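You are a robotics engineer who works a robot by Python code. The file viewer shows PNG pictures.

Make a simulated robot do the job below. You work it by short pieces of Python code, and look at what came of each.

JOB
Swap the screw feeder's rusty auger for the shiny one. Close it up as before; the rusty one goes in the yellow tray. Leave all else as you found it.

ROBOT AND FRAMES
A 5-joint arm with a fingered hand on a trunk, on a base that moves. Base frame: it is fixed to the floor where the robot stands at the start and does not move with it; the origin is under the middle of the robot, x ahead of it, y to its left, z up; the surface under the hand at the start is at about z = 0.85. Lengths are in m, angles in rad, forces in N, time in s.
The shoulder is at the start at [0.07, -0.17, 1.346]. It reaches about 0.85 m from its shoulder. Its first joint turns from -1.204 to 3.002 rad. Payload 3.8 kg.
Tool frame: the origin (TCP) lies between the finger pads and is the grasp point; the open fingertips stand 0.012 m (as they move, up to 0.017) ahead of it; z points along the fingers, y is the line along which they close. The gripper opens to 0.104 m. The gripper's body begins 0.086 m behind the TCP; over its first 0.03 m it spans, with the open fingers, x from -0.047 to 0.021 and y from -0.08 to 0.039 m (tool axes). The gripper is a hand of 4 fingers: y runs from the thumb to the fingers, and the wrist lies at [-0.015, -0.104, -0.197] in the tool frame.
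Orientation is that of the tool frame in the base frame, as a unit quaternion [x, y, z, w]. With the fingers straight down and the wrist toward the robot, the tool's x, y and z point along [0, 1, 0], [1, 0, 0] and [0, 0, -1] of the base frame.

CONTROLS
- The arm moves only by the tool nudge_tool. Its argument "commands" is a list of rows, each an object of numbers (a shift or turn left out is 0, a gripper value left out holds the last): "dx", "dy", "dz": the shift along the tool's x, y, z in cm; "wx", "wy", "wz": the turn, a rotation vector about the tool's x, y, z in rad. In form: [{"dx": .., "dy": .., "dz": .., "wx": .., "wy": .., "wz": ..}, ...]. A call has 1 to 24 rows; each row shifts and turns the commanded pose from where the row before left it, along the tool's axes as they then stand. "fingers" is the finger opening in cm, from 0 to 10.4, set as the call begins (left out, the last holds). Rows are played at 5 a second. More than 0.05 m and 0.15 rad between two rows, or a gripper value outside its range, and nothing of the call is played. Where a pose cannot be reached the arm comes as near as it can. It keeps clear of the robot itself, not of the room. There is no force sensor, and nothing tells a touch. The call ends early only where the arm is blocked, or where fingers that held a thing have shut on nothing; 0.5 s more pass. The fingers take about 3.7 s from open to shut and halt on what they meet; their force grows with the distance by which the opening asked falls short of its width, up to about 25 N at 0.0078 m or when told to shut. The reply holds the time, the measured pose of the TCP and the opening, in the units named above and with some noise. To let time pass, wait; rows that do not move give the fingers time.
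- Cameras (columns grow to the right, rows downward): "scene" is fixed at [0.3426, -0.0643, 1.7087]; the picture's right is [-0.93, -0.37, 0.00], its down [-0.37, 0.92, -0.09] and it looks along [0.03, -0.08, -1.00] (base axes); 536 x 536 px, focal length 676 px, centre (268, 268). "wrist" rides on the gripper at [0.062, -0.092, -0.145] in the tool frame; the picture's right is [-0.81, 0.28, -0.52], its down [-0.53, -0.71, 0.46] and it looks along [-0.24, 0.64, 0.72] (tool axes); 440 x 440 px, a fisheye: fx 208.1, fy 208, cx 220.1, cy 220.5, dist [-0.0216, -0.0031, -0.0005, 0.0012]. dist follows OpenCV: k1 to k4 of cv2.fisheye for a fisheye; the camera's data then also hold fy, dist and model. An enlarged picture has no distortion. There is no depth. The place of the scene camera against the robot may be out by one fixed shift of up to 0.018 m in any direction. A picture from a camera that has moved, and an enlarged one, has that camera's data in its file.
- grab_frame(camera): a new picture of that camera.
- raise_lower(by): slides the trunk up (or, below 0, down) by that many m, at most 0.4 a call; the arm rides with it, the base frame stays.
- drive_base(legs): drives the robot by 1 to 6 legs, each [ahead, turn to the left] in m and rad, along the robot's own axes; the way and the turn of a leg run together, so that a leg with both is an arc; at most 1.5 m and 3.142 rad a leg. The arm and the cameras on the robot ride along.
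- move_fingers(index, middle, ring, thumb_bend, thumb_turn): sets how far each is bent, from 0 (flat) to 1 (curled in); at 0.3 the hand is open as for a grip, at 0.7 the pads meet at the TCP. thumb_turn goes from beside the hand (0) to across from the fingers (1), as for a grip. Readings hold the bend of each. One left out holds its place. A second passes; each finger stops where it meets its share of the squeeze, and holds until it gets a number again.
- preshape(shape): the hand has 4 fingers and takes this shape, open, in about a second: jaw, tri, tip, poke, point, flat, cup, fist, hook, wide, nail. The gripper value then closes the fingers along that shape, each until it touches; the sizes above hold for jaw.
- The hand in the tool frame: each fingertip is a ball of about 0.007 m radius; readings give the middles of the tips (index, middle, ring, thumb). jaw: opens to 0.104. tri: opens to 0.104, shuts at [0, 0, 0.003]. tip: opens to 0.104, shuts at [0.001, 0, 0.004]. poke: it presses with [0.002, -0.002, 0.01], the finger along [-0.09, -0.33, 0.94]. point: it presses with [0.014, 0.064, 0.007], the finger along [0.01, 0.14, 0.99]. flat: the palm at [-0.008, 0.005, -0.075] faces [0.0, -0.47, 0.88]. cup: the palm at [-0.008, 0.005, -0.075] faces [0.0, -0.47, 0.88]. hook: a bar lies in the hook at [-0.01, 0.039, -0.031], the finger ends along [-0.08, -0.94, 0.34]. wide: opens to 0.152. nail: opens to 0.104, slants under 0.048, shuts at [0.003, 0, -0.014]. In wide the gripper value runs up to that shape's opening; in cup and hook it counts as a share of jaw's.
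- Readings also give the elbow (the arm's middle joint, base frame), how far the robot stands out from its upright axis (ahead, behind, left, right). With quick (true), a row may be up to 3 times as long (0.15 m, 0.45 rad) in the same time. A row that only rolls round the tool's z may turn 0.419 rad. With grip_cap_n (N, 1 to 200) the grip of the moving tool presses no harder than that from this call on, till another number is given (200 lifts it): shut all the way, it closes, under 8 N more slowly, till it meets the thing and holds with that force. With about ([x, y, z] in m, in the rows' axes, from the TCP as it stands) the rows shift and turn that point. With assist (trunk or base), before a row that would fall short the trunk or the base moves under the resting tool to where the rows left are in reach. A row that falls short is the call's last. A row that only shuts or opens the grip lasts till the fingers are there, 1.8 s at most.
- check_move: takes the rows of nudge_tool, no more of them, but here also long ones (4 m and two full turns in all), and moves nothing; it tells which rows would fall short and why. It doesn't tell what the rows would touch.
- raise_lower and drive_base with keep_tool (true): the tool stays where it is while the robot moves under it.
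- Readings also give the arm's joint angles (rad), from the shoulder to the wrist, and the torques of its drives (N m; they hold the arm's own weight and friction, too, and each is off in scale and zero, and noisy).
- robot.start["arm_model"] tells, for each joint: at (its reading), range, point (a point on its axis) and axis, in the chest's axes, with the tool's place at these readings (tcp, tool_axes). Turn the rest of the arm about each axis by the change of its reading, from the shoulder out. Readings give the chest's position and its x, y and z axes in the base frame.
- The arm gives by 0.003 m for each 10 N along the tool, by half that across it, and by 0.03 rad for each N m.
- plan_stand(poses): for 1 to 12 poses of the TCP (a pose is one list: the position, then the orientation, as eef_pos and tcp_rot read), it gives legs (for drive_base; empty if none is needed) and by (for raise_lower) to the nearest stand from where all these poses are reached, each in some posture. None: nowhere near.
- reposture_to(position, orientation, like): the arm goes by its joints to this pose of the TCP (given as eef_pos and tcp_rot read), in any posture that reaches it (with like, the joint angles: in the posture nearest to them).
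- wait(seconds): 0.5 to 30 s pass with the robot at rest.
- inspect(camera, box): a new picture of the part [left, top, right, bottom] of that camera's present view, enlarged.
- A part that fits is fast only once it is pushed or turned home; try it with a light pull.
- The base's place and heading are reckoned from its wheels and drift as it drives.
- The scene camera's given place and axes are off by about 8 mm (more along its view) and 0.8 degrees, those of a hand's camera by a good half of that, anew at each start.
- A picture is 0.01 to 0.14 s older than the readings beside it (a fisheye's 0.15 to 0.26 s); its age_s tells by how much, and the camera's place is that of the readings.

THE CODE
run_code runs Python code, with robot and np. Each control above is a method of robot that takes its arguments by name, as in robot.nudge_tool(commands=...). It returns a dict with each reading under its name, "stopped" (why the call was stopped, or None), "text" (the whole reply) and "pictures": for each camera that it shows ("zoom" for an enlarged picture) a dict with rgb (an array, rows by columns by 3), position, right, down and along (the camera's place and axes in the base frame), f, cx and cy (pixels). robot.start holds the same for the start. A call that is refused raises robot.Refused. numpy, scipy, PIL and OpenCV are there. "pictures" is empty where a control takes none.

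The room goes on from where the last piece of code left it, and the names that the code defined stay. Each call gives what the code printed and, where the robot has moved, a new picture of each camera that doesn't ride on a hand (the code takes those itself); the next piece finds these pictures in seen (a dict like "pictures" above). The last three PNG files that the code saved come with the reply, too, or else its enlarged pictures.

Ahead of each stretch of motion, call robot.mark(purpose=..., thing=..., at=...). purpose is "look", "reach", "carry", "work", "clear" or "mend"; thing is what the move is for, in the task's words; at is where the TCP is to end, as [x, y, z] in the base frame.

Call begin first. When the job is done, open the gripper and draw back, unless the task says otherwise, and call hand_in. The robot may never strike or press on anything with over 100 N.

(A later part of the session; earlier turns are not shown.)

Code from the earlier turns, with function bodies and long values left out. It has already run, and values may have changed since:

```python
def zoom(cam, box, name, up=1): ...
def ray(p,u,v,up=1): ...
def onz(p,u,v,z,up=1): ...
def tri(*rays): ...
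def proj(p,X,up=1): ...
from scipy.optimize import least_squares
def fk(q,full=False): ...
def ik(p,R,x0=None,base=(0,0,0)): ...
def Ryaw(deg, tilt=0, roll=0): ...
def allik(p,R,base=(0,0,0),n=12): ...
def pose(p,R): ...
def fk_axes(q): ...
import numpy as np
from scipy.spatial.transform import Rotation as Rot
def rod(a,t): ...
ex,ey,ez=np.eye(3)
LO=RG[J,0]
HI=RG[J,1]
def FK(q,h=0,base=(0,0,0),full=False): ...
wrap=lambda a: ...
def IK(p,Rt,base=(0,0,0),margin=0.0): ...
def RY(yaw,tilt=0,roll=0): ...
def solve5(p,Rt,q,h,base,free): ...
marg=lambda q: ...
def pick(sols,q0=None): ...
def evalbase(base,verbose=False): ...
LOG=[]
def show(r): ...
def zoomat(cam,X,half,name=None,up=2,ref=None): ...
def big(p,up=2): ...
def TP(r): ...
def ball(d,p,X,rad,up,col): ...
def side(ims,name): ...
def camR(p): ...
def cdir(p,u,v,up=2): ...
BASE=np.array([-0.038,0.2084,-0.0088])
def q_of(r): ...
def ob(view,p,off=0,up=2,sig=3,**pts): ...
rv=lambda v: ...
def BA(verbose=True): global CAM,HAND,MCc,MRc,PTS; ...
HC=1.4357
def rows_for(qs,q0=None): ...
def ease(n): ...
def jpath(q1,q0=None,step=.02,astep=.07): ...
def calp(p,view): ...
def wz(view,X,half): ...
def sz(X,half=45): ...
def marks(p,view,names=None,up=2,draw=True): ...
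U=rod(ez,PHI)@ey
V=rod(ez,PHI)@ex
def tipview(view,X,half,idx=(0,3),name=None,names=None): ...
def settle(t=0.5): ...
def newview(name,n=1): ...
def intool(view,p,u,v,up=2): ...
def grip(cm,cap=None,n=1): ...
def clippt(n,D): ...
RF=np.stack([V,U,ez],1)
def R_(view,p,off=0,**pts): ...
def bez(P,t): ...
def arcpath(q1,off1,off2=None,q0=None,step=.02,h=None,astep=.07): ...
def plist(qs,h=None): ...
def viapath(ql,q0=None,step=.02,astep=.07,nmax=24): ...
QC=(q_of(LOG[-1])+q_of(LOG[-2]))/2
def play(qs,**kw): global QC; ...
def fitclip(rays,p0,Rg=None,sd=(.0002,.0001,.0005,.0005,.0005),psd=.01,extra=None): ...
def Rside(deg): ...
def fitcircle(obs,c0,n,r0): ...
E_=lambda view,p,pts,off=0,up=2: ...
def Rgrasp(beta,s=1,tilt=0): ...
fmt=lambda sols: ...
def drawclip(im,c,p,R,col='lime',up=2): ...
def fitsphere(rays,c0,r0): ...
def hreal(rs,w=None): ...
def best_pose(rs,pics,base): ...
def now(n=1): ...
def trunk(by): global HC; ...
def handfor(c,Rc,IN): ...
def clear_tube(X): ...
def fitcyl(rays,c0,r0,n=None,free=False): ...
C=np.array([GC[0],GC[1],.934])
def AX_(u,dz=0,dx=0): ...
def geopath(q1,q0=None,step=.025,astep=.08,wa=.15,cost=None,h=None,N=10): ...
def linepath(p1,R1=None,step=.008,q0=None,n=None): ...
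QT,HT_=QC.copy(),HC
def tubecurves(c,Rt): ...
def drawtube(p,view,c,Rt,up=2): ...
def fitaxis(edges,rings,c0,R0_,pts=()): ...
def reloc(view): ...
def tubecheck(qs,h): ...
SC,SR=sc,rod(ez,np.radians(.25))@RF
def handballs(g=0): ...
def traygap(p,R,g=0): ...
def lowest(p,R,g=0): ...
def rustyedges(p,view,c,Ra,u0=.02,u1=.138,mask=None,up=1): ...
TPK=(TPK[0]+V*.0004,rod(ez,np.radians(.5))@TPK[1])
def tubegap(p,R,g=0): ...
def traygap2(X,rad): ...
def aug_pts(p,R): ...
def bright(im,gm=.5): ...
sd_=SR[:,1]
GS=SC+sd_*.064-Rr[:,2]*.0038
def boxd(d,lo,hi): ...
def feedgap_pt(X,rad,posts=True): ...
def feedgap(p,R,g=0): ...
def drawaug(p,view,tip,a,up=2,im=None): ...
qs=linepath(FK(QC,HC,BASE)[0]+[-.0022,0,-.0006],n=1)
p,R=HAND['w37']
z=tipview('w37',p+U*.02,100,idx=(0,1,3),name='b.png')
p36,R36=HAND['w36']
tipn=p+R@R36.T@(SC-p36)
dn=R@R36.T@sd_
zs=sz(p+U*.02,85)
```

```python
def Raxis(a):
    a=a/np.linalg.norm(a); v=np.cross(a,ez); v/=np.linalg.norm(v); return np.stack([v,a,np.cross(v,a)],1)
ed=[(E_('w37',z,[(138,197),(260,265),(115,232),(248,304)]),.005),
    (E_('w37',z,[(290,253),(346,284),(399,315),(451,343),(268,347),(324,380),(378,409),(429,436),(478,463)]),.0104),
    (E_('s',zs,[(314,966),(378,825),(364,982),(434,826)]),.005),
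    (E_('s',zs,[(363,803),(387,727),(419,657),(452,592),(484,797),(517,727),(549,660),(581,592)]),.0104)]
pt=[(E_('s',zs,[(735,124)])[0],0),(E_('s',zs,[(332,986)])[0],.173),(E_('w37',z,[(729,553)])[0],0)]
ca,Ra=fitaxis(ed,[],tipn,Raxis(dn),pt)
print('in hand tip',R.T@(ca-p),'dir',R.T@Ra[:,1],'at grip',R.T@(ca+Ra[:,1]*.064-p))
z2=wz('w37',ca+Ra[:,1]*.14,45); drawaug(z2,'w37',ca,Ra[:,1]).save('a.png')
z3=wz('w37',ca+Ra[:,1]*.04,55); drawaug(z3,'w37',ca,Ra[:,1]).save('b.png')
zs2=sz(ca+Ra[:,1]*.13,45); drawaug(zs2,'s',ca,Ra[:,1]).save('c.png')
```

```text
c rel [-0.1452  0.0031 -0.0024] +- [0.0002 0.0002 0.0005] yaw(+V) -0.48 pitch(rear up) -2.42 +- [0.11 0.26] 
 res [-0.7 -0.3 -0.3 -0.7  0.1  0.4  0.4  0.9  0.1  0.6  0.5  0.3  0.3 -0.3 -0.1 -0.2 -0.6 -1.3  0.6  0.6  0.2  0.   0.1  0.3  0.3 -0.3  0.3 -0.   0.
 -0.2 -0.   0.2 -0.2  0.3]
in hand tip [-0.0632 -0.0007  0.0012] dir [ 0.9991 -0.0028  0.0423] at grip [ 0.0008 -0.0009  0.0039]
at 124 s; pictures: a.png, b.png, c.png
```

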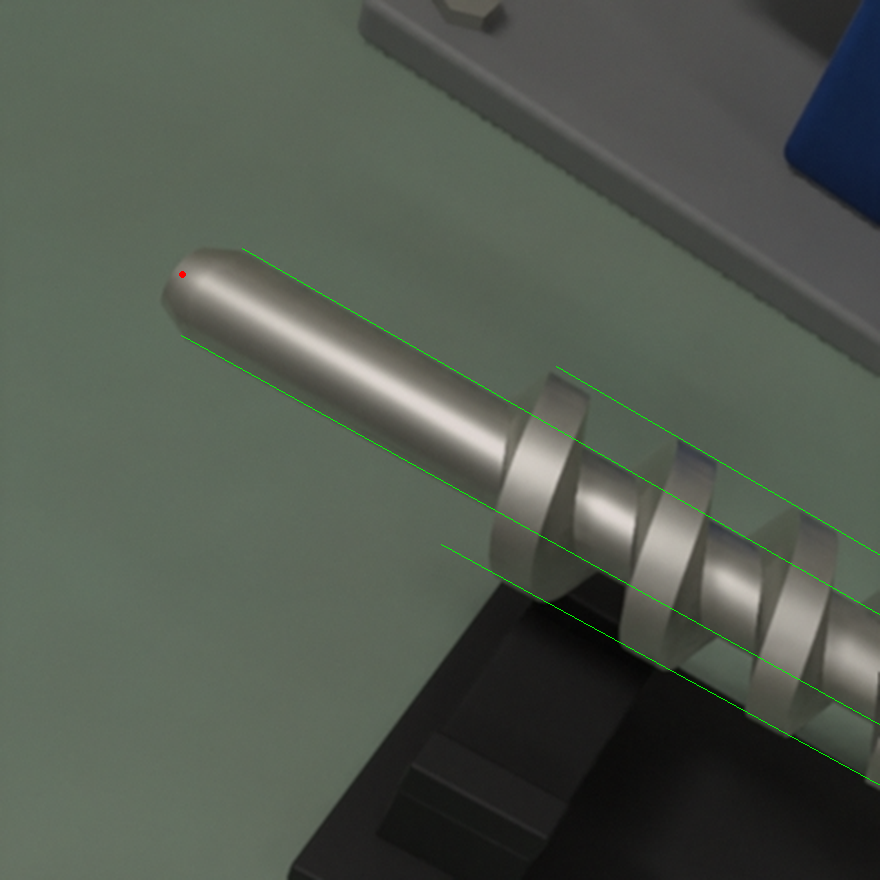

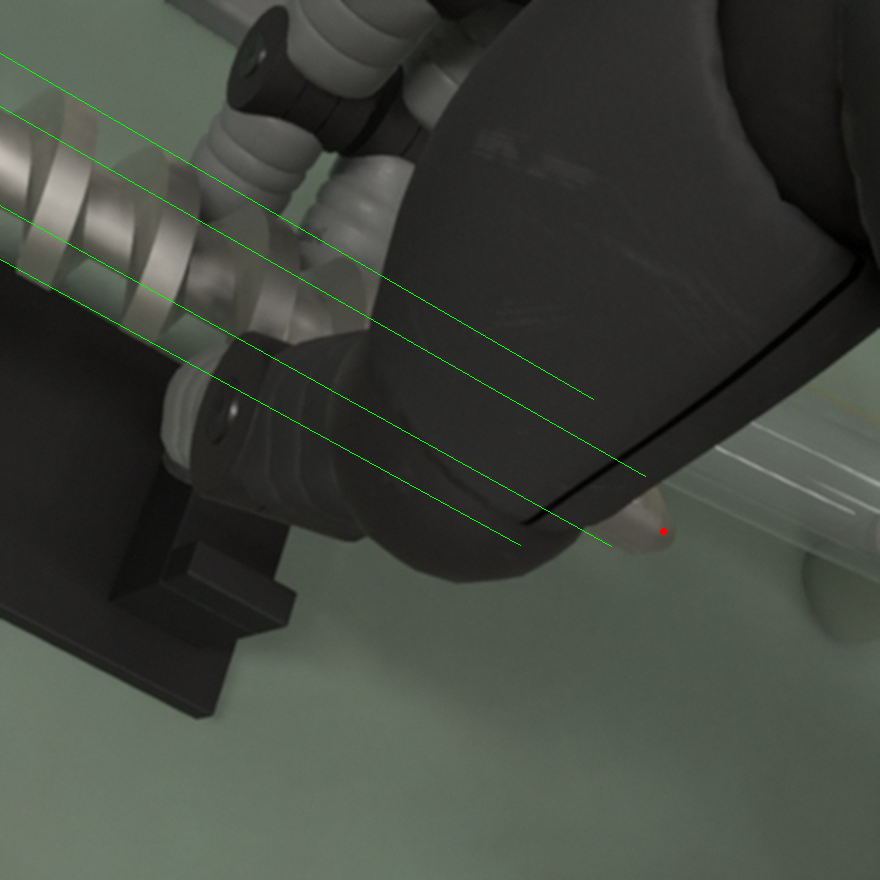

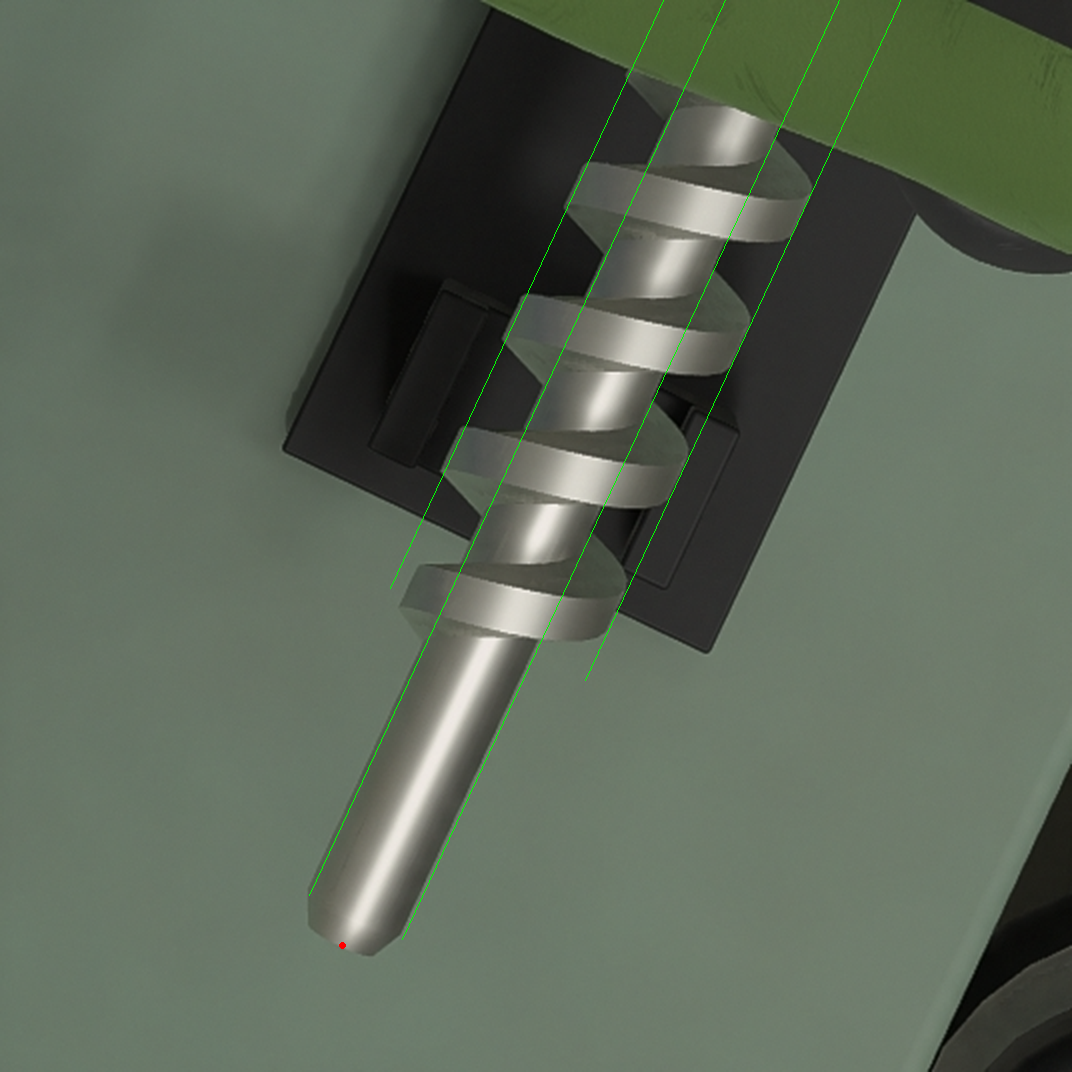

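```python
AIN=(R.T@(ca-p),R.T@Ra[:,1])
def augpose(p,R): return p+R@AIN[0],R@AIN[1]
def solveaug(tip,a,q,h):
    """joints that put the held auger's tip and axis there; the lean about its axis is free"""
    for _ in range(6):
        p,R=FK(q,h,BASE); Rt=rv(np.cross(R@AIN[1],a))@R
        q,ang,e=solve5(tip-Rt@AIN[0],Rt,q,h,BASE,a)
    assert e<1e-5
    return q
def augcheck(qs,h):
    for a in qs:
        p,R=FK(a,h,BASE); t,d=augpose(p,R)
        g=min(feedgap_pt(t+d*s,.0104 if .015<s<.14 else .005) for s in np.linspace(0,.17,35))
        print(p,np.degrees(Rot.from_matrix(RY(0).T@R).as_rotvec()).round(1),'marg',round(marg(a),2),'aug-feed',round(g,3),'hand-feed',round(feedgap(p,R,.014),3),'tube',round(tubegap(p,R,.014),3))
QA0=solveaug(AX_(-.173-.020),U,QT.copy(),HC)
v1=solveaug(np.array([.366,-.255,.941]),U,(QC+QA0)/2,HC)
v2=solveaug(np.array([.415,-.331,.940]),U,QA0.copy(),HC)
qs=viapath([v1,v2,QA0],step=.016)
augcheck(qs,HC)
print(robot.check_move(commands=rows_for(qs))['text'])
```

```text
Traceback (most recent call last):
  File "code87", line 16, in <module>
    v1=solveaug(np.array([.366,-.255,.941]),U,(QC+QA0)/2,HC)
  File "code87", line 8, in solveaug
    assert e<1e-5
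           ^^^^^^
AssertionError
at 124 s; pictures: none, as the robot has not moved
```

```python
def softq(p,Rt,q0,h,w=(1,.3,1)):
    def f(q):
        pp,RR=FK(q,h,BASE); e=Rot.from_matrix(Rt.T@RR).as_rotvec()
        return np.r_[(pp-p)*300,e*np.array([w[1],w[0],w[2]]),.05*(q-q0)]
    return least_squares(f,np.clip(q0,LO+.061,HI-.061),bounds=(LO+.06,HI-.06)).x
print(QA0,FK(QA0,HC,BASE)[0])
Rm=FK(QA0,HC,BASE)[1]
v1=softq(np.array([.368,-.19,.943]),Rm,(QC+QA0)/2,HC)
v2=softq(np.array([.418,-.268,.943]),Rm,QA0.copy(),HC)
print(v1,v2)
qs=viapath([v1,v2,QA0],step=.016)
augcheck(qs,HC)
print(robot.check_move(commands=rows_for(qs))['text'])
```

```text
[-0.9901  2.1557  1.4964  0.0792  2.2264] [ 0.4697 -0.2723  0.9383]
[-0.7359  1.6169  2.2819 -1.0057  1.6415] [-0.8926  1.9396  1.4365  0.4247  2.0457]
[ 0.3378 -0.0765  0.9388] [-0.1 -1.3  0.6] marg 0.08 aug-feed 0.097 hand-feed 0.07 tube 0.067
[ 0.3423 -0.0891  0.9455] [-2.8 -3.2  1.7] marg 0.07 aug-feed 0.092 hand-feed 0.065 tube 0.069
[ 0.3459 -0.1041  0.9529] [-5.6 -5.5  3.3] marg 0.06 aug-feed 0.086 hand-feed 0.063 tube 0.072
[ 0.3481 -0.1205  0.9599] [-8.2 -8.   5.3] marg 0.05 aug-feed 0.082 hand-feed 0.064 tube 0.076
[ 0.3488 -0.1373  0.965 ] [-10.1 -10.5   7.3] marg 0.05 aug-feed 0.076 hand-feed 0.063 tube 0.077
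[ 0.3491 -0.1531  0.9667] [-11.4 -12.5   9.2] marg 0.06 aug-feed 0.071 hand-feed 0.063 tube 0.076
[ 0.3511 -0.1671  0.9638] [-12.  -13.6  10.4] marg 0.09 aug-feed 0.064 hand-feed 0.061 tube 0.07
[ 0.3569 -0.1792  0.9557] [-12.1 -13.3  10.7] marg 0.15 aug-feed 0.055 hand-feed 0.056 tube 0.058
[ 0.3681 -0.19    0.9429] [-12.  -11.2   9.5] marg 0.23 aug-feed 0.044 hand-feed 0.049 tube 0.042
[ 0.383  -0.201   0.9278] [-11.7  -7.1   6.7] marg 0.35 aug-feed 0.034 hand-feed 0.042 tube 0.024
[ 0.3966 -0.2132  0.9156] [-10.7  -1.7   3. ] marg 0.4 aug-feed 0.025 hand-feed 0.047 tube 0.007
[ 0.4048 -0.2267  0.9104] [-8.7  4.2 -1.1] marg 0.38 aug-feed 0.022 hand-feed 0.06 tube -0.001
[ 0.4075 -0.2403  0.9137] [-5.5  9.6 -4.6] marg 0.36 aug-feed 0.029 hand-feed 0.072 tube 0.0
[ 0.408  -0.2524  0.9232] [-1.6 13.7 -7. ] marg 0.33 aug-feed 0.034 hand-feed 0.084 tube 0.008
[ 0.4103 -0.2615  0.9344] [ 2.2 15.8 -8. ] marg 0.29 aug-feed 0.036 hand-feed 0.092 tube 0.02
[ 0.4168 -0.2674  0.9423] [ 5.1 15.7 -7.6] marg 0.26 aug-feed 0.033 hand-feed 0.098 tube 0.03
[ 0.4276 -0.2707  0.9448] [ 6.5 13.7 -6.2] marg 0.24 aug-feed 0.023 hand-feed 0.101 tube 0.037
[ 0.4401 -0.2724  0.9437] [ 6.6 10.6 -4.3] marg 0.21 aug-feed 0.013 hand-feed 0.103 tube 0.043
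[ 0.4521 -0.2729  0.9414] [ 5.9  7.4 -2.4] marg 0.19 aug-feed 0.01 hand-feed 0.103 tube 0.048
[ 0.4622 -0.2728  0.9395] [ 4.9  4.6 -0.9] marg 0.17 aug-feed 0.014 hand-feed 0.102 tube 0.054
[ 0.4697 -0.2723  0.9383] [3.9 2.4 0.2] marg 0.16 aug-feed 0.02 hand-feed 0.101 tube 0.059
every row is in reach
fingertips at the last pose, as now bent (base frame): [[0.487, -0.265, 0.933], [0.486, -0.283, 0.933], [0.472, -0.301, 1.003], [0.457, -0.273, 0.936]]
at 124 s; pictures: scene
```

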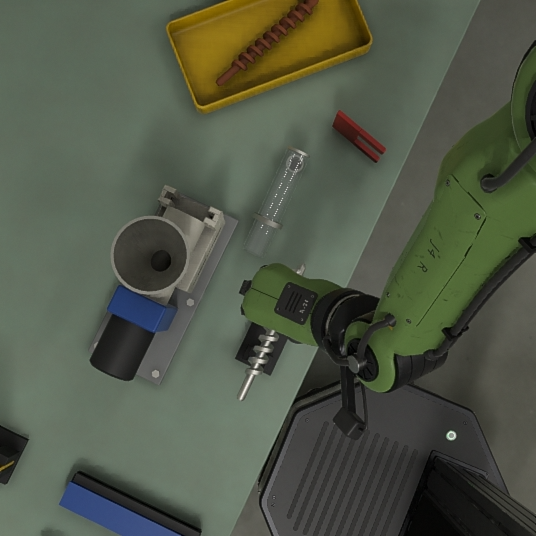

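```python
def augcost(p,R):
    t,d=augpose(p,R)
    g=[feedgap_pt(t+d*s,.0104 if s<.14 else .005) for s in (.1,.12,.139,.155,.17)]
    return np.r_[[3*max(0,.016-x) for x in g],3*max(0,.028-tubegap(p,R,.014)),1.5*max(0,.936-p[2])]
qs=geopath(QA0,step=.016,cost=augcost,N=16,wa=.2)
augcheck(qs,HC)
print(robot.check_move(commands=rows_for(qs))['text'])
```

```text
[ 0.3387 -0.0724  0.9345] [ 1.4 -0.  -0.6] marg 0.1 aug-feed 0.096 hand-feed 0.069 tube 0.064
[ 0.3457 -0.0798  0.9353] [ 0.5  0.  -1.2] marg 0.13 aug-feed 0.088 hand-feed 0.061 tube 0.06
[ 0.3544 -0.0893  0.9356] [-0.5  0.  -1.9] marg 0.16 aug-feed 0.078 hand-feed 0.05 tube 0.055
[ 0.3644 -0.1007  0.9357] [-1.6  0.1 -2.7] marg 0.21 aug-feed 0.067 hand-feed 0.037 tube 0.05
[ 0.3753 -0.1139  0.9357] [-2.8  0.2 -3.7] marg 0.26 aug-feed 0.055 hand-feed 0.025 tube 0.046
[ 0.3868 -0.1286  0.9356] [-3.9  0.4 -4.7] marg 0.3 aug-feed 0.043 hand-feed 0.015 tube 0.043
[ 0.3981 -0.1448  0.9354] [-4.9  0.6 -5.9] marg 0.33 aug-feed 0.032 hand-feed 0.007 tube 0.04
[ 0.4083 -0.1623  0.935 ] [-5.6  0.9 -7.2] marg 0.34 aug-feed 0.022 hand-feed -0.001 tube 0.035
[ 0.4162 -0.181   0.9337] [-5.9  1.4 -8.5] marg 0.35 aug-feed 0.016 hand-feed 0.01 tube 0.031
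[ 0.4218 -0.2001  0.932 ] [-5.5  1.8 -9.7] marg 0.35 aug-feed 0.013 hand-feed 0.028 tube 0.028
[ 0.4265 -0.2204  0.9308] [-4.6  2.  -9.8] marg 0.34 aug-feed 0.011 hand-feed 0.048 tube 0.026
[ 0.4362 -0.2356  0.9348] [-3.8  1.3 -7.8] marg 0.32 aug-feed 0.006 hand-feed 0.064 tube 0.032
[ 0.4504 -0.2442  0.9416] [-3.3  0.1 -4.6] marg 0.29 aug-feed -0.005 hand-feed 0.074 tube 0.046
[ 0.4628 -0.2508  0.9452] [-2.3 -0.2 -1.8] marg 0.26 aug-feed 0.006 hand-feed 0.079 tube 0.057
[ 0.4693 -0.2588  0.9431] [-0.2  0.5 -0.2] marg 0.22 aug-feed 0.016 hand-feed 0.087 tube 0.06
[ 0.4697 -0.2662  0.9398] [2.3 1.7 0. ] marg 0.18 aug-feed 0.017 hand-feed 0.095 tube 0.059
[ 0.4697 -0.2723  0.9383] [3.9 2.4 0.2] marg 0.16 aug-feed 0.02 hand-feed 0.101 tube 0.059
every row is in reach
fingertips at the last pose, as now bent (base frame): [[0.487, -0.265, 0.934], [0.486, -0.283, 0.933], [0.472, -0.301, 1.003], [0.457, -0.273, 0.936]]
at 124 s; pictures: scene
```

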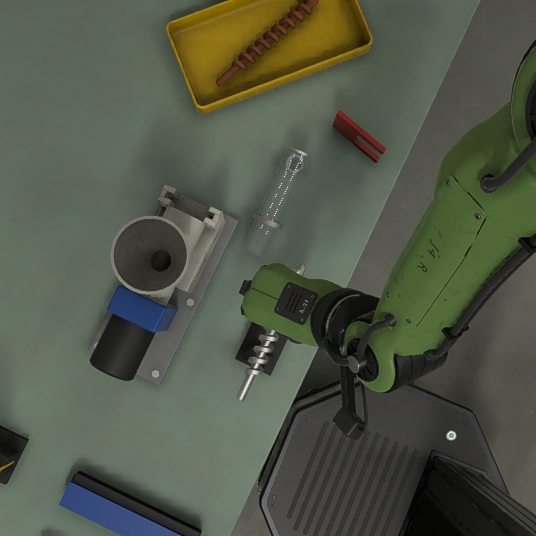

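```python
from math import comb
def bez(P,t): n=len(P)-1; return sum(comb(n,i)*(1-t)**(n-i)*t**i*np.array(P[i]) for i in range(n+1))
def curvepath(q1,ctrl,q0=None,h=None,n=18,wq=.2,cost=None):
    q0=QC if q0 is None else q0; h=HC if h is None else h
    P=[FK(q0,h,BASE)[0]]+list(ctrl)+[FK(q1,h,BASE)[0]]
    tt=np.linspace(0,1,201); X=np.array([bez(P,t) for t in tt]); s=np.r_[0,np.cumsum(np.linalg.norm(np.diff(X,axis=0),axis=1))]
    es=np.array(list(ease(n))); T=[bez(P,np.interp(e*s[-1],s,tt)) for e in es[:-1]]; ds=np.diff(np.r_[0,es])
    def f(x):
        Q=[q0]+list(x.reshape(-1,5))+[q1]; F=[FK(a,h,BASE) for a in Q]; r=[]
        for a,b,qa,qb,d in zip(F,F[1:],Q,Q[1:],ds): k=1/np.sqrt(d*n); r+=[k*(b[1]-a[1]).ravel()/1.414,k*wq*(qb-qa)]
        r+=[20*(a[0]-t) for a,t in zip(F[1:-1],T)]
        if cost: r+=[np.atleast_1d(cost(*a)) for a in F[1:-1]]
        return np.concatenate(r)
    x0=np.array([q0+(q1-q0)*t for t in es[:-1]]).ravel()
    lo=np.tile(np.minimum(LO+.05,np.minimum(q0,q1)-1e-6),n-1); hi=np.tile(np.maximum(HI-.05,np.maximum(q0,q1)+1e-6),n-1)
    x=least_squares(f,x0,bounds=(lo,hi),max_nfev=30).x
    return list(x.reshape(-1,5))+[q1]
qs=curvepath(QA0,[(.345,-.18,.94),(.385,-.285,.946)],n=17)
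augcheck(qs,HC)
print(robot.check_move(commands=rows_for(qs))['text'])
```

```text
[ 0.3343 -0.0751  0.934 ] [ 1.  -1.   0.2] marg 0.09 aug-feed 0.1 hand-feed 0.072 tube 0.065
[ 0.3357 -0.0861  0.9346] [-0.5 -2.4  0.9] marg 0.09 aug-feed 0.099 hand-feed 0.067 tube 0.063
[ 0.3377 -0.0997  0.9354] [-2.1 -4.1  1.7] marg 0.09 aug-feed 0.094 hand-feed 0.062 tube 0.061
[ 0.3404 -0.1154  0.9363] [-3.7 -6.1  2.6] marg 0.11 aug-feed 0.089 hand-feed 0.058 tube 0.058
[ 0.3439 -0.1328  0.9372] [-5.4 -8.2  3.7] marg 0.12 aug-feed 0.082 hand-feed 0.056 tube 0.054
[ 0.3485 -0.1514  0.9382] [ -6.9 -10.4   4.8] marg 0.15 aug-feed 0.075 hand-feed 0.052 tube 0.049
[ 0.3543 -0.1707  0.9392] [ -8.4 -12.6   5.9] marg 0.18 aug-feed 0.066 hand-feed 0.048 tube 0.044
[ 0.3615 -0.1902  0.9401] [ -9.7 -14.6   6.8] marg 0.22 aug-feed 0.056 hand-feed 0.049 tube 0.039
[ 0.3703 -0.2092  0.9408] [-10.8 -16.1   7.5] marg 0.27 aug-feed 0.044 hand-feed 0.055 tube 0.035
[ 0.3812 -0.2269  0.9409] [-11.8 -16.8   7.6] marg 0.33 aug-feed 0.031 hand-feed 0.064 tube 0.032
[ 0.3983 -0.2404  0.9363] [-12.4 -14.3   5.6] marg 0.42 aug-feed 0.017 hand-feed 0.071 tube 0.021
[ 0.4173 -0.2571  0.9327] [ -6.7  10.9 -10.5] marg 0.39 aug-feed 0.032 hand-feed 0.086 tube 0.018
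[ 0.4236 -0.2659  0.9401] [-3.6 11.2 -9.2] marg 0.35 aug-feed 0.025 hand-feed 0.095 tube 0.028
[ 0.4369 -0.2711  0.9408] [-0.6  7.8 -5.8] marg 0.3 aug-feed 0.011 hand-feed 0.101 tube 0.037
[ 0.4503 -0.2731  0.9401] [ 1.7  5.  -2.9] marg 0.24 aug-feed 0.01 hand-feed 0.103 tube 0.046
[ 0.4615 -0.2731  0.9391] [ 3.1  3.3 -1. ] marg 0.19 aug-feed 0.013 hand-feed 0.102 tube 0.053
[ 0.4697 -0.2723  0.9383] [3.9 2.4 0.2] marg 0.16 aug-feed 0.02 hand-feed 0.101 tube 0.059
would fall short: row 12, 13, 14, 15, 16, 17 (row 12: the arm can't take that pose from this posture; short by 0.024 m and 0.506 rad; another posture of the arm reaches the last pose; with assist the robot looks for a place from which the rows are in reach)
fingertips at the last pose, as now bent (base frame): [[0.487, -0.265, 0.933], [0.486, -0.283, 0.933], [0.472, -0.301, 1.003], [0.457, -0.272, 0.936]]
at 124 s; pictures: scene
```

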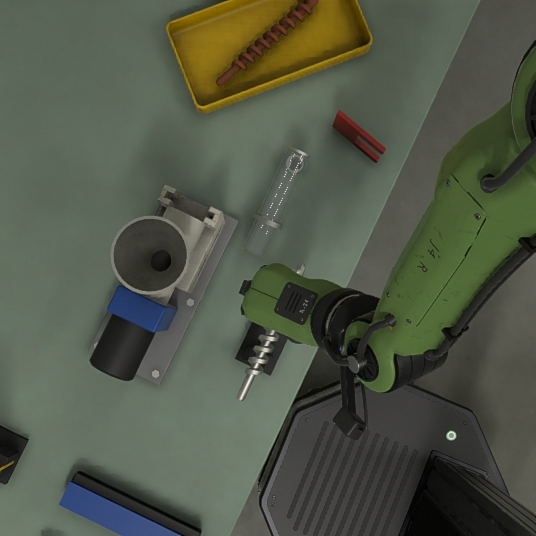

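```python
def curvepath(q1,ctrl,q0=None,h=None,n=18,wq=.2,cost=None,wp=20):
    q0=QC if q0 is None else q0; h=HC if h is None else h
    P=[FK(q0,h,BASE)[0]]+list(ctrl)+[FK(q1,h,BASE)[0]]
    tt=np.linspace(0,1,201); X=np.array([bez(P,t) for t in tt]); s=np.r_[0,np.cumsum(np.linalg.norm(np.diff(X,axis=0),axis=1))]
    es=np.array(list(ease(n))); T1=np.array([bez(P,np.interp(e*s[-1],s,tt)) for e in es[:-1]]); ds=np.diff(np.r_[0,es])
    x=np.array([q0+(q1-q0)*t for t in es[:-1]]); T0=np.array([FK(a,h,BASE)[0] for a in x]); x=x.ravel()
    def f(x,T):
        Q=[q0]+list(x.reshape(-1,5))+[q1]; F=[FK(a,h,BASE) for a in Q]; r=[]
        for a,b,qa,qb,d in zip(F,F[1:],Q,Q[1:],ds): k=1/np.sqrt(d*n); r+=[k*(b[1]-a[1]).ravel()/1.414,k*wq*(qb-qa)]
        r+=[wp*(a[0]-t) for a,t in zip(F[1:-1],T)]
        if cost: r+=[np.atleast_1d(cost(*a)) for a in F[1:-1]]
        return np.concatenate(r)
    lo=np.tile(np.minimum(LO+.05,np.minimum(q0,q1)-1e-6),n-1); hi=np.tile(np.maximum(HI-.05,np.maximum(q0,q1)+1e-6),n-1)
    for k in (.25,.5,.75,1): x=least_squares(f,x,bounds=(lo,hi),max_nfev=8 if k<1 else 20,args=(T0+(T1-T0)*k,)).x
    return list(x.reshape(-1,5))+[q1]
qs=curvepath(QA0,[(.385,-.16,.94),(.405,-.28,.946)],n=17,wq=.5)
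augcheck(qs,HC); print(np.abs(np.diff([QC]+qs,axis=0)).max(1))
print(robot.check_move(commands=rows_for(qs))['text'])
```

```text
[ 0.3371 -0.0737  0.934 ] [ 1.2 -0.5  0.2] marg 0.09 aug-feed 0.098 hand-feed 0.07 tube 0.064
[ 0.3419 -0.083   0.9347] [-0.  -1.2  0.9] marg 0.11 aug-feed 0.093 hand-feed 0.062 tube 0.06
[ 0.3476 -0.0946  0.9354] [-1.5 -2.2  1.8] marg 0.12 aug-feed 0.085 hand-feed 0.054 tube 0.057
[ 0.354  -0.1083  0.9363] [-3.  -3.2  2.8] marg 0.15 aug-feed 0.076 hand-feed 0.046 tube 0.053
[ 0.3607 -0.1236  0.9372] [-4.6 -4.4  3.9] marg 0.17 aug-feed 0.067 hand-feed 0.04 tube 0.049
[ 0.3678 -0.1402  0.9381] [-6.2 -5.6  5.1] marg 0.2 aug-feed 0.057 hand-feed 0.035 tube 0.045
[ 0.3751 -0.1577  0.939 ] [-7.6 -6.8  6.3] marg 0.24 aug-feed 0.047 hand-feed 0.029 tube 0.042
[ 0.3827 -0.1758  0.9399] [-9.  -7.9  7.4] marg 0.28 aug-feed 0.036 hand-feed 0.028 tube 0.04
[ 0.3906 -0.1939  0.9406] [-10.2  -8.8   8.3] marg 0.32 aug-feed 0.025 hand-feed 0.036 tube 0.036
[ 0.399  -0.2116  0.9411] [-11.2  -9.3   9. ] marg 0.35 aug-feed 0.014 hand-feed 0.049 tube 0.031
[ 0.4081 -0.2283  0.9413] [-11.9  -9.3   9.2] marg 0.37 aug-feed 0.003 hand-feed 0.063 tube 0.028
[ 0.4184 -0.2434  0.941 ] [-12.2  -8.4   8.7] marg 0.38 aug-feed -0.005 hand-feed 0.078 tube 0.027
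[ 0.4301 -0.2561  0.94  ] [-11.6  -6.1   7.2] marg 0.37 aug-feed -0.003 hand-feed 0.089 tube 0.03
[ 0.4419 -0.2656  0.9392] [-9.1 -2.7  4.7] marg 0.34 aug-feed 0.005 hand-feed 0.099 tube 0.036
[ 0.4527 -0.271   0.9392] [-4.7  0.1  2.4] marg 0.28 aug-feed 0.011 hand-feed 0.102 tube 0.045
[ 0.4623 -0.2727  0.9389] [0.1 1.7 1. ] marg 0.21 aug-feed 0.016 hand-feed 0.102 tube 0.053
[ 0.4697 -0.2723  0.9383] [3.9 2.4 0.2] marg 0.16 aug-feed 0.02 hand-feed 0.101 tube 0.059
[0.0262 0.0354 0.0427 0.0478 0.0509 0.0519 0.0508 0.0475 0.0454 0.0515 0.0593 0.089  0.1389 0.1908 0.1889 0.1486 0.1069]
every row is in reach
fingertips at the last pose, as now bent (base frame): [[0.487, -0.266, 0.933], [0.486, -0.283, 0.933], [0.472, -0.301, 1.003], [0.457, -0.273, 0.936]]
at 124 s; pictures: scene
```

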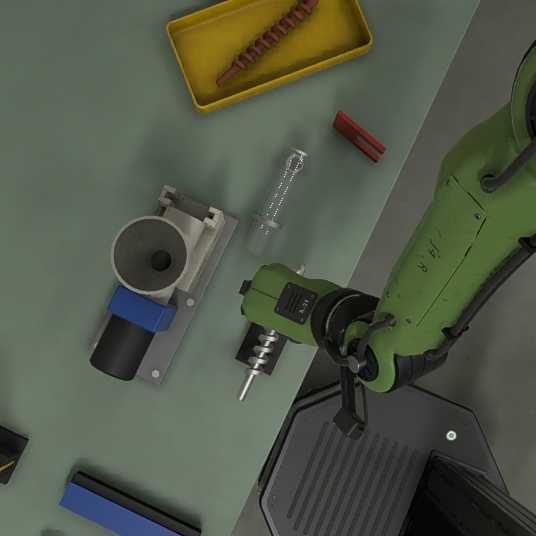

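```python
def cost2(p,R):
    t,d=augpose(p,R); k=np.clip((p[0]-.334)/(.4697-.334),0,1); want=-np.radians(9)*np.sin(np.pi*k)
    return [1.0*(d@V-want), .3*d[2]]
qs=curvepath(QA0,[(.385,-.16,.94),(.41,-.285,.946)],n=18,wq=.5,cost=cost2)
augcheck(qs,HC); print(np.abs(np.diff([QC]+qs,axis=0)).max(1))
print(robot.check_move(commands=rows_for(qs))['text'])
```

```text
[ 0.3369 -0.0733  0.934 ] [ 1.3 -0.5 -0.7] marg 0.1 aug-feed 0.097 hand-feed 0.071 tube 0.064
[ 0.3414 -0.0819  0.9346] [ 0.3 -1.2 -1.4] marg 0.11 aug-feed 0.092 hand-feed 0.064 tube 0.061
[ 0.3467 -0.0925  0.9353] [-1.  -2.4 -2.4] marg 0.13 aug-feed 0.085 hand-feed 0.055 tube 0.057
[ 0.3526 -0.105   0.936 ] [-2.6 -3.9 -3.5] marg 0.16 aug-feed 0.078 hand-feed 0.047 tube 0.053
[ 0.359  -0.119   0.9368] [-4.2 -5.9 -4.6] marg 0.18 aug-feed 0.07 hand-feed 0.04 tube 0.05
[ 0.3658 -0.1343  0.9375] [-5.8 -8.2 -5.8] marg 0.21 aug-feed 0.064 hand-feed 0.035 tube 0.047
[ 0.3728 -0.1505  0.9383] [ -7.2 -10.8  -6.8] marg 0.24 aug-feed 0.057 hand-feed 0.03 tube 0.044
[ 0.3801 -0.1673  0.939 ] [ -8.4 -13.4  -7.6] marg 0.28 aug-feed 0.05 hand-feed 0.026 tube 0.041
[ 0.3877 -0.1843  0.9396] [ -9.3 -15.8  -8.2] marg 0.32 aug-feed 0.044 hand-feed 0.024 tube 0.038
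[ 0.3957 -0.2012  0.9401] [-10.  -17.5  -8.4] marg 0.36 aug-feed 0.037 hand-feed 0.029 tube 0.033
[ 0.4042 -0.2176  0.9403] [-10.6 -18.2  -8.2] marg 0.4 aug-feed 0.029 hand-feed 0.041 tube 0.029
[ 0.4135 -0.233   0.9402] [-11.  -17.4  -7.5] marg 0.41 aug-feed 0.023 hand-feed 0.055 tube 0.027
[ 0.4237 -0.2468  0.9395] [-11.2 -14.6  -6.6] marg 0.4 aug-feed 0.014 hand-feed 0.07 tube 0.027
[ 0.4343 -0.2587  0.9389] [-10.2  -9.8  -5.6] marg 0.39 aug-feed 0.004 hand-feed 0.084 tube 0.031
[ 0.4438 -0.2675  0.9394] [-7.3 -4.8 -4.6] marg 0.34 aug-feed 0.006 hand-feed 0.096 tube 0.039
[ 0.4535 -0.2722  0.9398] [-3.1 -1.3 -3. ] marg 0.27 aug-feed 0.009 hand-feed 0.101 tube 0.047
[ 0.4626 -0.2732  0.9391] [ 0.9  0.9 -1.2] marg 0.21 aug-feed 0.014 hand-feed 0.102 tube 0.054
[ 0.4697 -0.2723  0.9383] [3.9 2.4 0.2] marg 0.16 aug-feed 0.02 hand-feed 0.101 tube 0.059
[0.0484 0.0683 0.0848 0.0966 0.1031 0.1033 0.097  0.0848 0.0674 0.0458 0.053  0.0662 0.1039 0.1506 0.1619 0.1717 0.1438 0.1017]
every row is in reach
fingertips at the last pose, as now bent (base frame): [[0.487, -0.265, 0.933], [0.486, -0.283, 0.933], [0.472, -0.301, 1.003], [0.457, -0.272, 0.936]]
at 124 s; pictures: scene
```

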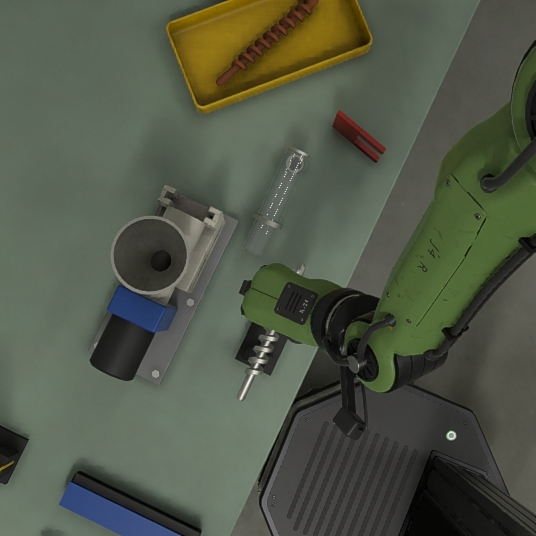

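```python
def cost2(p,R):
    t,d=augpose(p,R); k=np.sin(np.pi*np.clip((p[0]-.334)/(.4697-.334),0,1))
    return [1.0*(d@V+np.radians(8)*k), 1.0*(d[2]-.07*k)]
qs=curvepath(QA0,[(.38,-.16,.94),(.405,-.292,.948)],n=18,wq=.4,cost=cost2)
augcheck(qs,HC); print(np.abs(np.diff([QC]+qs,axis=0)).max(1))
print(robot.check_move(commands=rows_for(qs))['text'])
```

```text
[ 0.3366 -0.0735  0.9341] [ 1.3  1.  -0.3] marg 0.1 aug-feed 0.098 hand-feed 0.071 tube 0.064
[ 0.3407 -0.0824  0.9347] [-0.2  1.7 -0.6] marg 0.12 aug-feed 0.093 hand-feed 0.063 tube 0.061
[ 0.3457 -0.0933  0.9353] [-2.3  1.8 -1. ] marg 0.15 aug-feed 0.087 hand-feed 0.056 tube 0.057
[ 0.3513 -0.1058  0.9357] [-4.9  1.2 -1. ] marg 0.17 aug-feed 0.08 hand-feed 0.049 tube 0.053
[ 0.3576 -0.1198  0.936 ] [-7.3 -0.2 -0.7] marg 0.19 aug-feed 0.074 hand-feed 0.044 tube 0.049
[ 0.3643 -0.1349  0.9363] [-9.2 -2.1  0. ] marg 0.21 aug-feed 0.066 hand-feed 0.038 tube 0.045
[ 0.3715 -0.1511  0.9366] [-10.5  -4.2   0.8] marg 0.24 aug-feed 0.057 hand-feed 0.034 tube 0.042
[ 0.3792 -0.168   0.9368] [-11.3  -6.1   1.5] marg 0.28 aug-feed 0.047 hand-feed 0.028 tube 0.039
[ 0.3886 -0.1847  0.936 ] [-11.8  -7.1   1.7] marg 0.33 aug-feed 0.036 hand-feed 0.028 tube 0.033
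[ 0.404 -0.2    0.93 ] [-11.5  -4.1  -1. ] marg 0.42 aug-feed 0.023 hand-feed 0.033 tube 0.022
[ 0.4122 -0.2213  0.9311] [ -6.7  13.  -12.4] marg 0.4 aug-feed 0.029 hand-feed 0.05 tube 0.021
[ 0.4133 -0.2383  0.9386] [ -4.3  14.8 -13.1] marg 0.38 aug-feed 0.033 hand-feed 0.067 tube 0.025
[ 0.4209 -0.2522  0.9405] [ -2.9  12.5 -10.9] marg 0.35 aug-feed 0.029 hand-feed 0.081 tube 0.028
[ 0.4306 -0.2634  0.9412] [-1.4  9.5 -8.2] marg 0.32 aug-feed 0.016 hand-feed 0.092 tube 0.032
[ 0.4416 -0.2709  0.9413] [ 0.4  6.6 -5.4] marg 0.28 aug-feed 0.009 hand-feed 0.101 tube 0.04
[ 0.4528 -0.274   0.9406] [ 2.1  4.5 -2.9] marg 0.23 aug-feed 0.011 hand-feed 0.104 tube 0.048
[ 0.4625 -0.2739  0.9394] [ 3.2  3.1 -1.1] marg 0.19 aug-feed 0.014 hand-feed 0.103 tube 0.054
[ 0.4697 -0.2723  0.9383] [3.9 2.4 0.2] marg 0.16 aug-feed 0.02 hand-feed 0.101 tube 0.059
[0.0805 0.0988 0.1146 0.1181 0.1029 0.0753 0.0478 0.0373 0.0533 0.1924 0.7301 0.1313 0.0516 0.0655 0.0841 0.0897 0.0765 0.055 ]
would fall short: row 11, 12, 13, 14, 15, 16 (row 11: the arm can't take that pose from this posture; short by 0.021 m and 0.332 rad; another posture of the arm reaches the last pose; with assist the robot looks for a place from which the rows are in reach)
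fingertips at the last pose, as now bent (base frame): [[0.487, -0.266, 0.934], [0.486, -0.283, 0.933], [0.472, -0.301, 1.003], [0.456, -0.273, 0.936]]
at 124 s; pictures: scene
```

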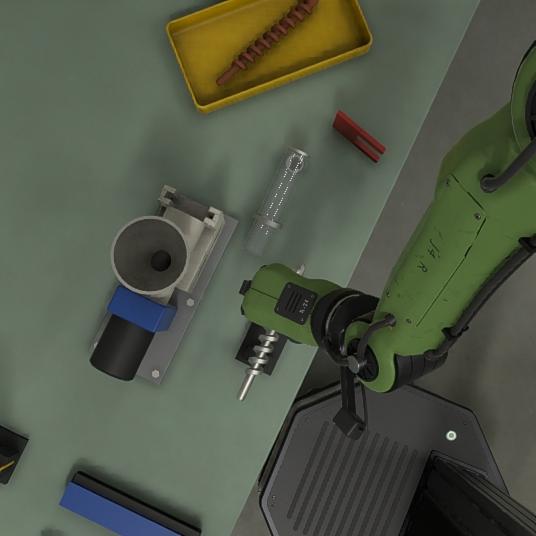

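```python
QA0=solveaug(AX_(-.173-.022),U,QT.copy(),HC)
def cost2(p,R):
    t,d=augpose(p,R); return [.25*(d@V), .25*d[2]]
qs=curvepath(QA0,[(.375,-.17,.94),(.405,-.305,.948)],n=19,wq=.6,cost=cost2)
augcheck(qs,HC); print(np.abs(np.diff([QC]+qs,axis=0)).max(1))
print(robot.check_move(commands=rows_for(qs))['text'])
for a in qs:
    p,R=FK(a,HC,BASE); t,d=augpose(p,R); o=[]
    for s in np.linspace(0,.17,35):
        X=TPK[1].T@(t+d*s-TPK[0]); o.append(np.hypot(max(0,np.hypot(X[0],X[2])-(.0205 if -.01<X[1]<.016 else .015)),max(0,-.0915-X[1],X[1]-.0475))-(.0104 if .015<s<.14 else .005))
    print(round(min(o),3),(t+d*.173).round(3),t.round(3),end=' | ')
```

```text
[ 0.3361 -0.0735  0.934 ] [ 1.2 -0.3  0.3] marg 0.09 aug-feed 0.099 hand-feed 0.071 tube 0.064
[ 0.3395 -0.0823  0.9345] [ 0.  -0.9  1. ] marg 0.1 aug-feed 0.095 hand-feed 0.065 tube 0.062
[ 0.3436 -0.093   0.9352] [-1.3 -1.6  1.8] marg 0.11 aug-feed 0.089 hand-feed 0.058 tube 0.058
[ 0.3482 -0.1055  0.9359] [-2.8 -2.5  2.8] marg 0.13 aug-feed 0.082 hand-feed 0.051 tube 0.055
[ 0.3533 -0.1196  0.9367] [-4.4 -3.7  3.9] marg 0.15 aug-feed 0.074 hand-feed 0.046 tube 0.051
[ 0.3589 -0.1348  0.9376] [-6.  -4.9  5.1] marg 0.17 aug-feed 0.066 hand-feed 0.042 tube 0.048
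[ 0.3647 -0.151   0.9385] [-7.5 -6.3  6.3] marg 0.2 aug-feed 0.058 hand-feed 0.038 tube 0.044
[ 0.371  -0.1677  0.9393] [-8.9 -7.7  7.5] marg 0.23 aug-feed 0.048 hand-feed 0.035 tube 0.041
[ 0.3776 -0.1848  0.9402] [-10.1  -9.    8.6] marg 0.27 aug-feed 0.038 hand-feed 0.038 tube 0.039
[ 0.3847 -0.2019  0.9409] [-11.1 -10.2   9.7] marg 0.31 aug-feed 0.027 hand-feed 0.046 tube 0.036
[ 0.3924 -0.2186  0.9415] [-12.  -11.   10.4] marg 0.35 aug-feed 0.017 hand-feed 0.058 tube 0.031
[ 0.4007 -0.2346  0.9419] [-12.7 -11.4  10.9] marg 0.38 aug-feed 0.006 hand-feed 0.071 tube 0.027
[ 0.4101 -0.2492  0.9419] [-13.1 -11.1  10.8] marg 0.39 aug-feed -0.004 hand-feed 0.084 tube 0.025
[ 0.4209 -0.2618  0.9412] [-13.   -9.6   9.9] marg 0.39 aug-feed 0.005 hand-feed 0.096 tube 0.026
[ 0.433  -0.2716  0.94  ] [-11.9  -6.7   7.8] marg 0.38 aug-feed 0.012 hand-feed 0.104 tube 0.032
[ 0.4446 -0.2774  0.9395] [-8.9 -3.   5. ] marg 0.34 aug-feed 0.017 hand-feed 0.11 tube 0.041
[ 0.4547 -0.2786  0.9396] [-4.4 -0.1  2.6] marg 0.27 aug-feed 0.019 hand-feed 0.11 tube 0.049
[ 0.4632 -0.2769  0.939 ] [0.3 1.5 1.1] marg 0.21 aug-feed 0.02 hand-feed 0.106 tube 0.055
[ 0.4696 -0.2743  0.9383] [4.1 2.4 0.2] marg 0.16 aug-feed 0.022 hand-feed 0.103 tube 0.059
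[0.0336 0.0437 0.0511 0.0557 0.0575 0.0566 0.0538 0.0492 0.0426 0.0409 0.0462 0.0523 0.0658 0.1028 0.1565 0.1959 0.178  0.1391 0.1024]
every row is in reach
fingertips at the last pose, as now bent (base frame): [[0.486, -0.267, 0.934], [0.485, -0.285, 0.933], [0.472, -0.303, 1.003], [0.456, -0.274, 0.936]]
0.067 [0.342 0.036 0.925] [ 0.331 -0.137  0.933] | 0.062 [0.347 0.027 0.924] [ 0.334 -0.145  0.934] | 0.059 [0.353 0.016 0.924] [ 0.337 -0.156  0.936] | 0.052 [0.36  0.003 0.923] [ 0.341 -0.168  0.937] | 0.048 [ 0.367 -0.011  0.921] [ 0.345 -0.182  0.939] | 0.044 [ 0.375 -0.027  0.92 ] [ 0.349 -0.197  0.941] | 0.039 [ 0.384 -0.044  0.919] [ 0.353 -0.213  0.944] | 0.034 [ 0.393 -0.062  0.917] [ 0.358 -0.229  0.946] | 0.029 [ 0.402 -0.08   0.916] [ 0.363 -0.246  0.948] | 0.026 [ 0.411 -0.098  0.915] [ 0.369 -0.263  0.95 ] | 0.025 [ 0.421 -0.116  0.914] [ 0.376 -0.279  0.951] | 0.026 [ 0.43  -0.132  0.914] [ 0.384 -0.295  0.952] | 0.029 [ 0.44  -0.147  0.915] [ 0.393 -0.309  0.951] | 0.033 [ 0.448 -0.158  0.917] [ 0.405 -0.322  0.949] | 0.04 [ 0.456 -0.166  0.92 ] [ 0.42  -0.333  0.945] | 0.049 [ 0.461 -0.169  0.926] [ 0.435 -0.34   0.941] | 0.057 [ 0.466 -0.17   0.931] [ 0.447 -0.341  0.938] | 0.063 [ 0.471 -0.167  0.933] [ 0.457 -0.34   0.936] | 0.068 [ 0.475 -0.164  0.935] [ 0.465 -0.337  0.935] |
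at 124 s; pictures: scene
```

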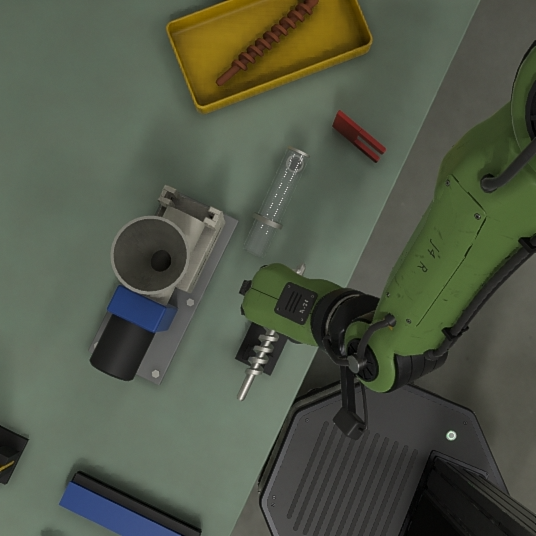

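```python
def quad(X):
    d=RF.T@(X-C); a,b=-.036-d[0],-.0102-d[1]
    return np.hypot(max(a,0),max(b,0)) if max(a,b)>0 else max(a,b)
def cost2(p,R):
    t,d=augpose(p,R); return [.2*(d@V), .4*d[2], 25*max(0,.021-quad(t+d*.173))]
for c1,c2,wq in (((.37,-.18,.94),(.40,-.318,.946),.6),((.385,-.18,.94),(.42,-.31,.944),.6)):
    qs=curvepath(QA0,[c1,c2],n=20,wq=wq,cost=cost2,wp=12)
    augcheck(qs,HC); print(np.abs(np.diff([QC]+qs,axis=0)).max(1))
    print(robot.check_move(commands=rows_for(qs))['text'][:60])
    if c1[0]==.37: qsA=qs
    else: qsB=qs
```

```text
[ 0.3356 -0.0734  0.9339] [1.2 0.  0.6] marg 0.09 aug-feed 0.1 hand-feed 0.072 tube 0.065
[ 0.3384 -0.082   0.9344] [ 0.  -0.1  1.7] marg 0.1 aug-feed 0.096 hand-feed 0.065 tube 0.062
[ 0.3417 -0.0925  0.9349] [-1.4 -0.3  3. ] marg 0.11 aug-feed 0.09 hand-feed 0.059 tube 0.059
[ 0.3455 -0.1047  0.9355] [-3.  -0.8  4.4] marg 0.13 aug-feed 0.083 hand-feed 0.054 tube 0.056
[ 0.3498 -0.1183  0.9361] [-4.7 -1.5  6. ] marg 0.14 aug-feed 0.076 hand-feed 0.05 tube 0.052
[ 0.3546 -0.1331  0.9368] [-6.4 -2.5  7.5] marg 0.16 aug-feed 0.068 hand-feed 0.047 tube 0.049
[ 0.3597 -0.1488  0.9374] [-8.  -3.7  9.1] marg 0.19 aug-feed 0.059 hand-feed 0.043 tube 0.045
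[ 0.3652 -0.1652  0.938 ] [-9.5 -5.1 10.4] marg 0.22 aug-feed 0.049 hand-feed 0.04 tube 0.041
[ 0.3712 -0.1819  0.9386] [-10.8  -6.7  11.4] marg 0.25 aug-feed 0.04 hand-feed 0.042 tube 0.038
[ 0.3777 -0.1988  0.9391] [-11.8  -8.5  11.8] marg 0.29 aug-feed 0.031 hand-feed 0.048 tube 0.035
[ 0.3848 -0.2154  0.9395] [-12.4 -10.5  11.5] marg 0.33 aug-feed 0.023 hand-feed 0.058 tube 0.032
[ 0.392  -0.2314  0.9395] [-12.6 -12.6  10.1] marg 0.38 aug-feed 0.016 hand-feed 0.068 tube 0.026
[ 0.3966 -0.2449  0.9369] [-12.1 -14.6   8. ] marg 0.4 aug-feed 0.015 hand-feed 0.077 tube 0.021
[ 0.4098 -0.2699  0.9378] [-12.7 -14.4   9. ] marg 0.4 aug-feed 0.016 hand-feed 0.099 tube 0.02
[ 0.4235 -0.2751  0.9377] [-12.5 -10.3   8.2] marg 0.39 aug-feed 0.018 hand-feed 0.105 tube 0.026
[ 0.436  -0.2796  0.9372] [-10.7  -5.9   6.2] marg 0.36 aug-feed 0.02 hand-feed 0.111 tube 0.034
[ 0.4469 -0.2824  0.938 ] [-7.4 -2.3  3.9] marg 0.31 aug-feed 0.022 hand-feed 0.115 tube 0.043
[ 0.4561 -0.2821  0.9387] [-3.2  0.   2.2] marg 0.25 aug-feed 0.022 hand-feed 0.113 tube 0.05
[ 0.4636 -0.282   0.9385] [0.7 1.3 1.2] marg 0.2 aug-feed 0.024 hand-feed 0.111 tube 0.056
[ 0.4696 -0.2743  0.9383] [4.1 2.4 0.2] marg 0.16 aug-feed 0.022 hand-feed 0.103 tube 0.059
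[0.0417 0.0533 0.0617 0.0668 0.0687 0.0672 0.0624 0.0557 0.0528 0.0494 0.046  0.0477 0.0471 0.0915 0.1401 0.1786 0.177  0.148  0.1184 0.0828]
every row is in reach
fingertips at the last pose, as now be
[ 0.3362 -0.0729  0.9339] [1.3 0.1 0.4] marg 0.09 aug-feed 0.099 hand-feed 0.071 tube 0.064
[ 0.3398 -0.0808  0.9343] [0.3 0.1 1.2] marg 0.11 aug-feed 0.095 hand-feed 0.065 tube 0.062
[ 0.3441 -0.0906  0.9348] [-1.  -0.1  2.1] marg 0.12 aug-feed 0.089 hand-feed 0.057 tube 0.058
[ 0.349  -0.1019  0.9353] [-2.5 -0.4  3.1] marg 0.14 aug-feed 0.082 hand-feed 0.051 tube 0.055
[ 0.3544 -0.1145  0.9359] [-4.1 -0.9  4.1] marg 0.16 aug-feed 0.074 hand-feed 0.045 tube 0.051
[ 0.3602 -0.1283  0.9364] [-5.7 -1.7  5.1] marg 0.19 aug-feed 0.066 hand-feed 0.041 tube 0.047
[ 0.3664 -0.143   0.937 ] [-7.3 -2.7  6. ] marg 0.21 aug-feed 0.058 hand-feed 0.037 tube 0.044
[ 0.3729 -0.1584  0.9375] [-8.8 -3.9  6.8] marg 0.24 aug-feed 0.049 hand-feed 0.032 tube 0.041
[ 0.3797 -0.1741  0.9379] [-10.1  -5.3   7.1] marg 0.28 aug-feed 0.04 hand-feed 0.03 tube 0.038
[ 0.3869 -0.19    0.9382] [-11.1  -6.9   6.9] marg 0.32 aug-feed 0.031 hand-feed 0.034 tube 0.035
[ 0.3947 -0.2057  0.9381] [-11.8  -8.6   5.9] marg 0.37 aug-feed 0.023 hand-feed 0.043 tube 0.03
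[ 0.4034 -0.2209  0.9373] [-12.  -10.1   3.6] marg 0.41 aug-feed 0.016 hand-feed 0.054 tube 0.025
[ 0.4123 -0.2346  0.9343] [-11.6 -10.9  -0.3] marg 0.41 aug-feed 0.016 hand-feed 0.062 tube 0.021
[ 0.4217 -0.2476  0.9307] [-10.6  -9.5  -5.1] marg 0.4 aug-feed 0.014 hand-feed 0.072 tube 0.019
[ 0.4293 -0.2624  0.9297] [-8.9 -6.2 -8.3] marg 0.38 aug-feed 0.015 hand-feed 0.086 tube 0.021
[ 0.4381 -0.2769  0.9351] [-6.8 -3.  -7.3] marg 0.35 aug-feed 0.017 hand-feed 0.104 tube 0.035
[ 0.4467 -0.2808  0.9388] [-3.7 -0.7 -5. ] marg 0.3 aug-feed 0.019 hand-feed 0.109 tube 0.044
[ 0.4555 -0.2819  0.9397] [-0.5  0.6 -2.8] marg 0.24 aug-feed 0.019 hand-feed 0.111 tube 0.051
[ 0.4634 -0.2819  0.9391] [ 2.   1.4 -0.9] marg 0.19 aug-feed 0.022 hand-feed 0.111 tube 0.057
[ 0.4696 -0.2743  0.9383] [4.1 2.4 0.2] marg 0.16 aug-feed 0.022 hand-feed 0.103 tube 0.059
[0.0383 0.0488 0.0565 0.0613 0.0634 0.0625 0.0592 0.0586 0.0573 0.0557 0.0541 0.0663 0.1138 0.1783 0.2036 0.1313 0.1485 0.1337 0.1058 0.0825]
every row is in reach
fingertips at the last pose, as now be
at 124 s; pictures: scene
```

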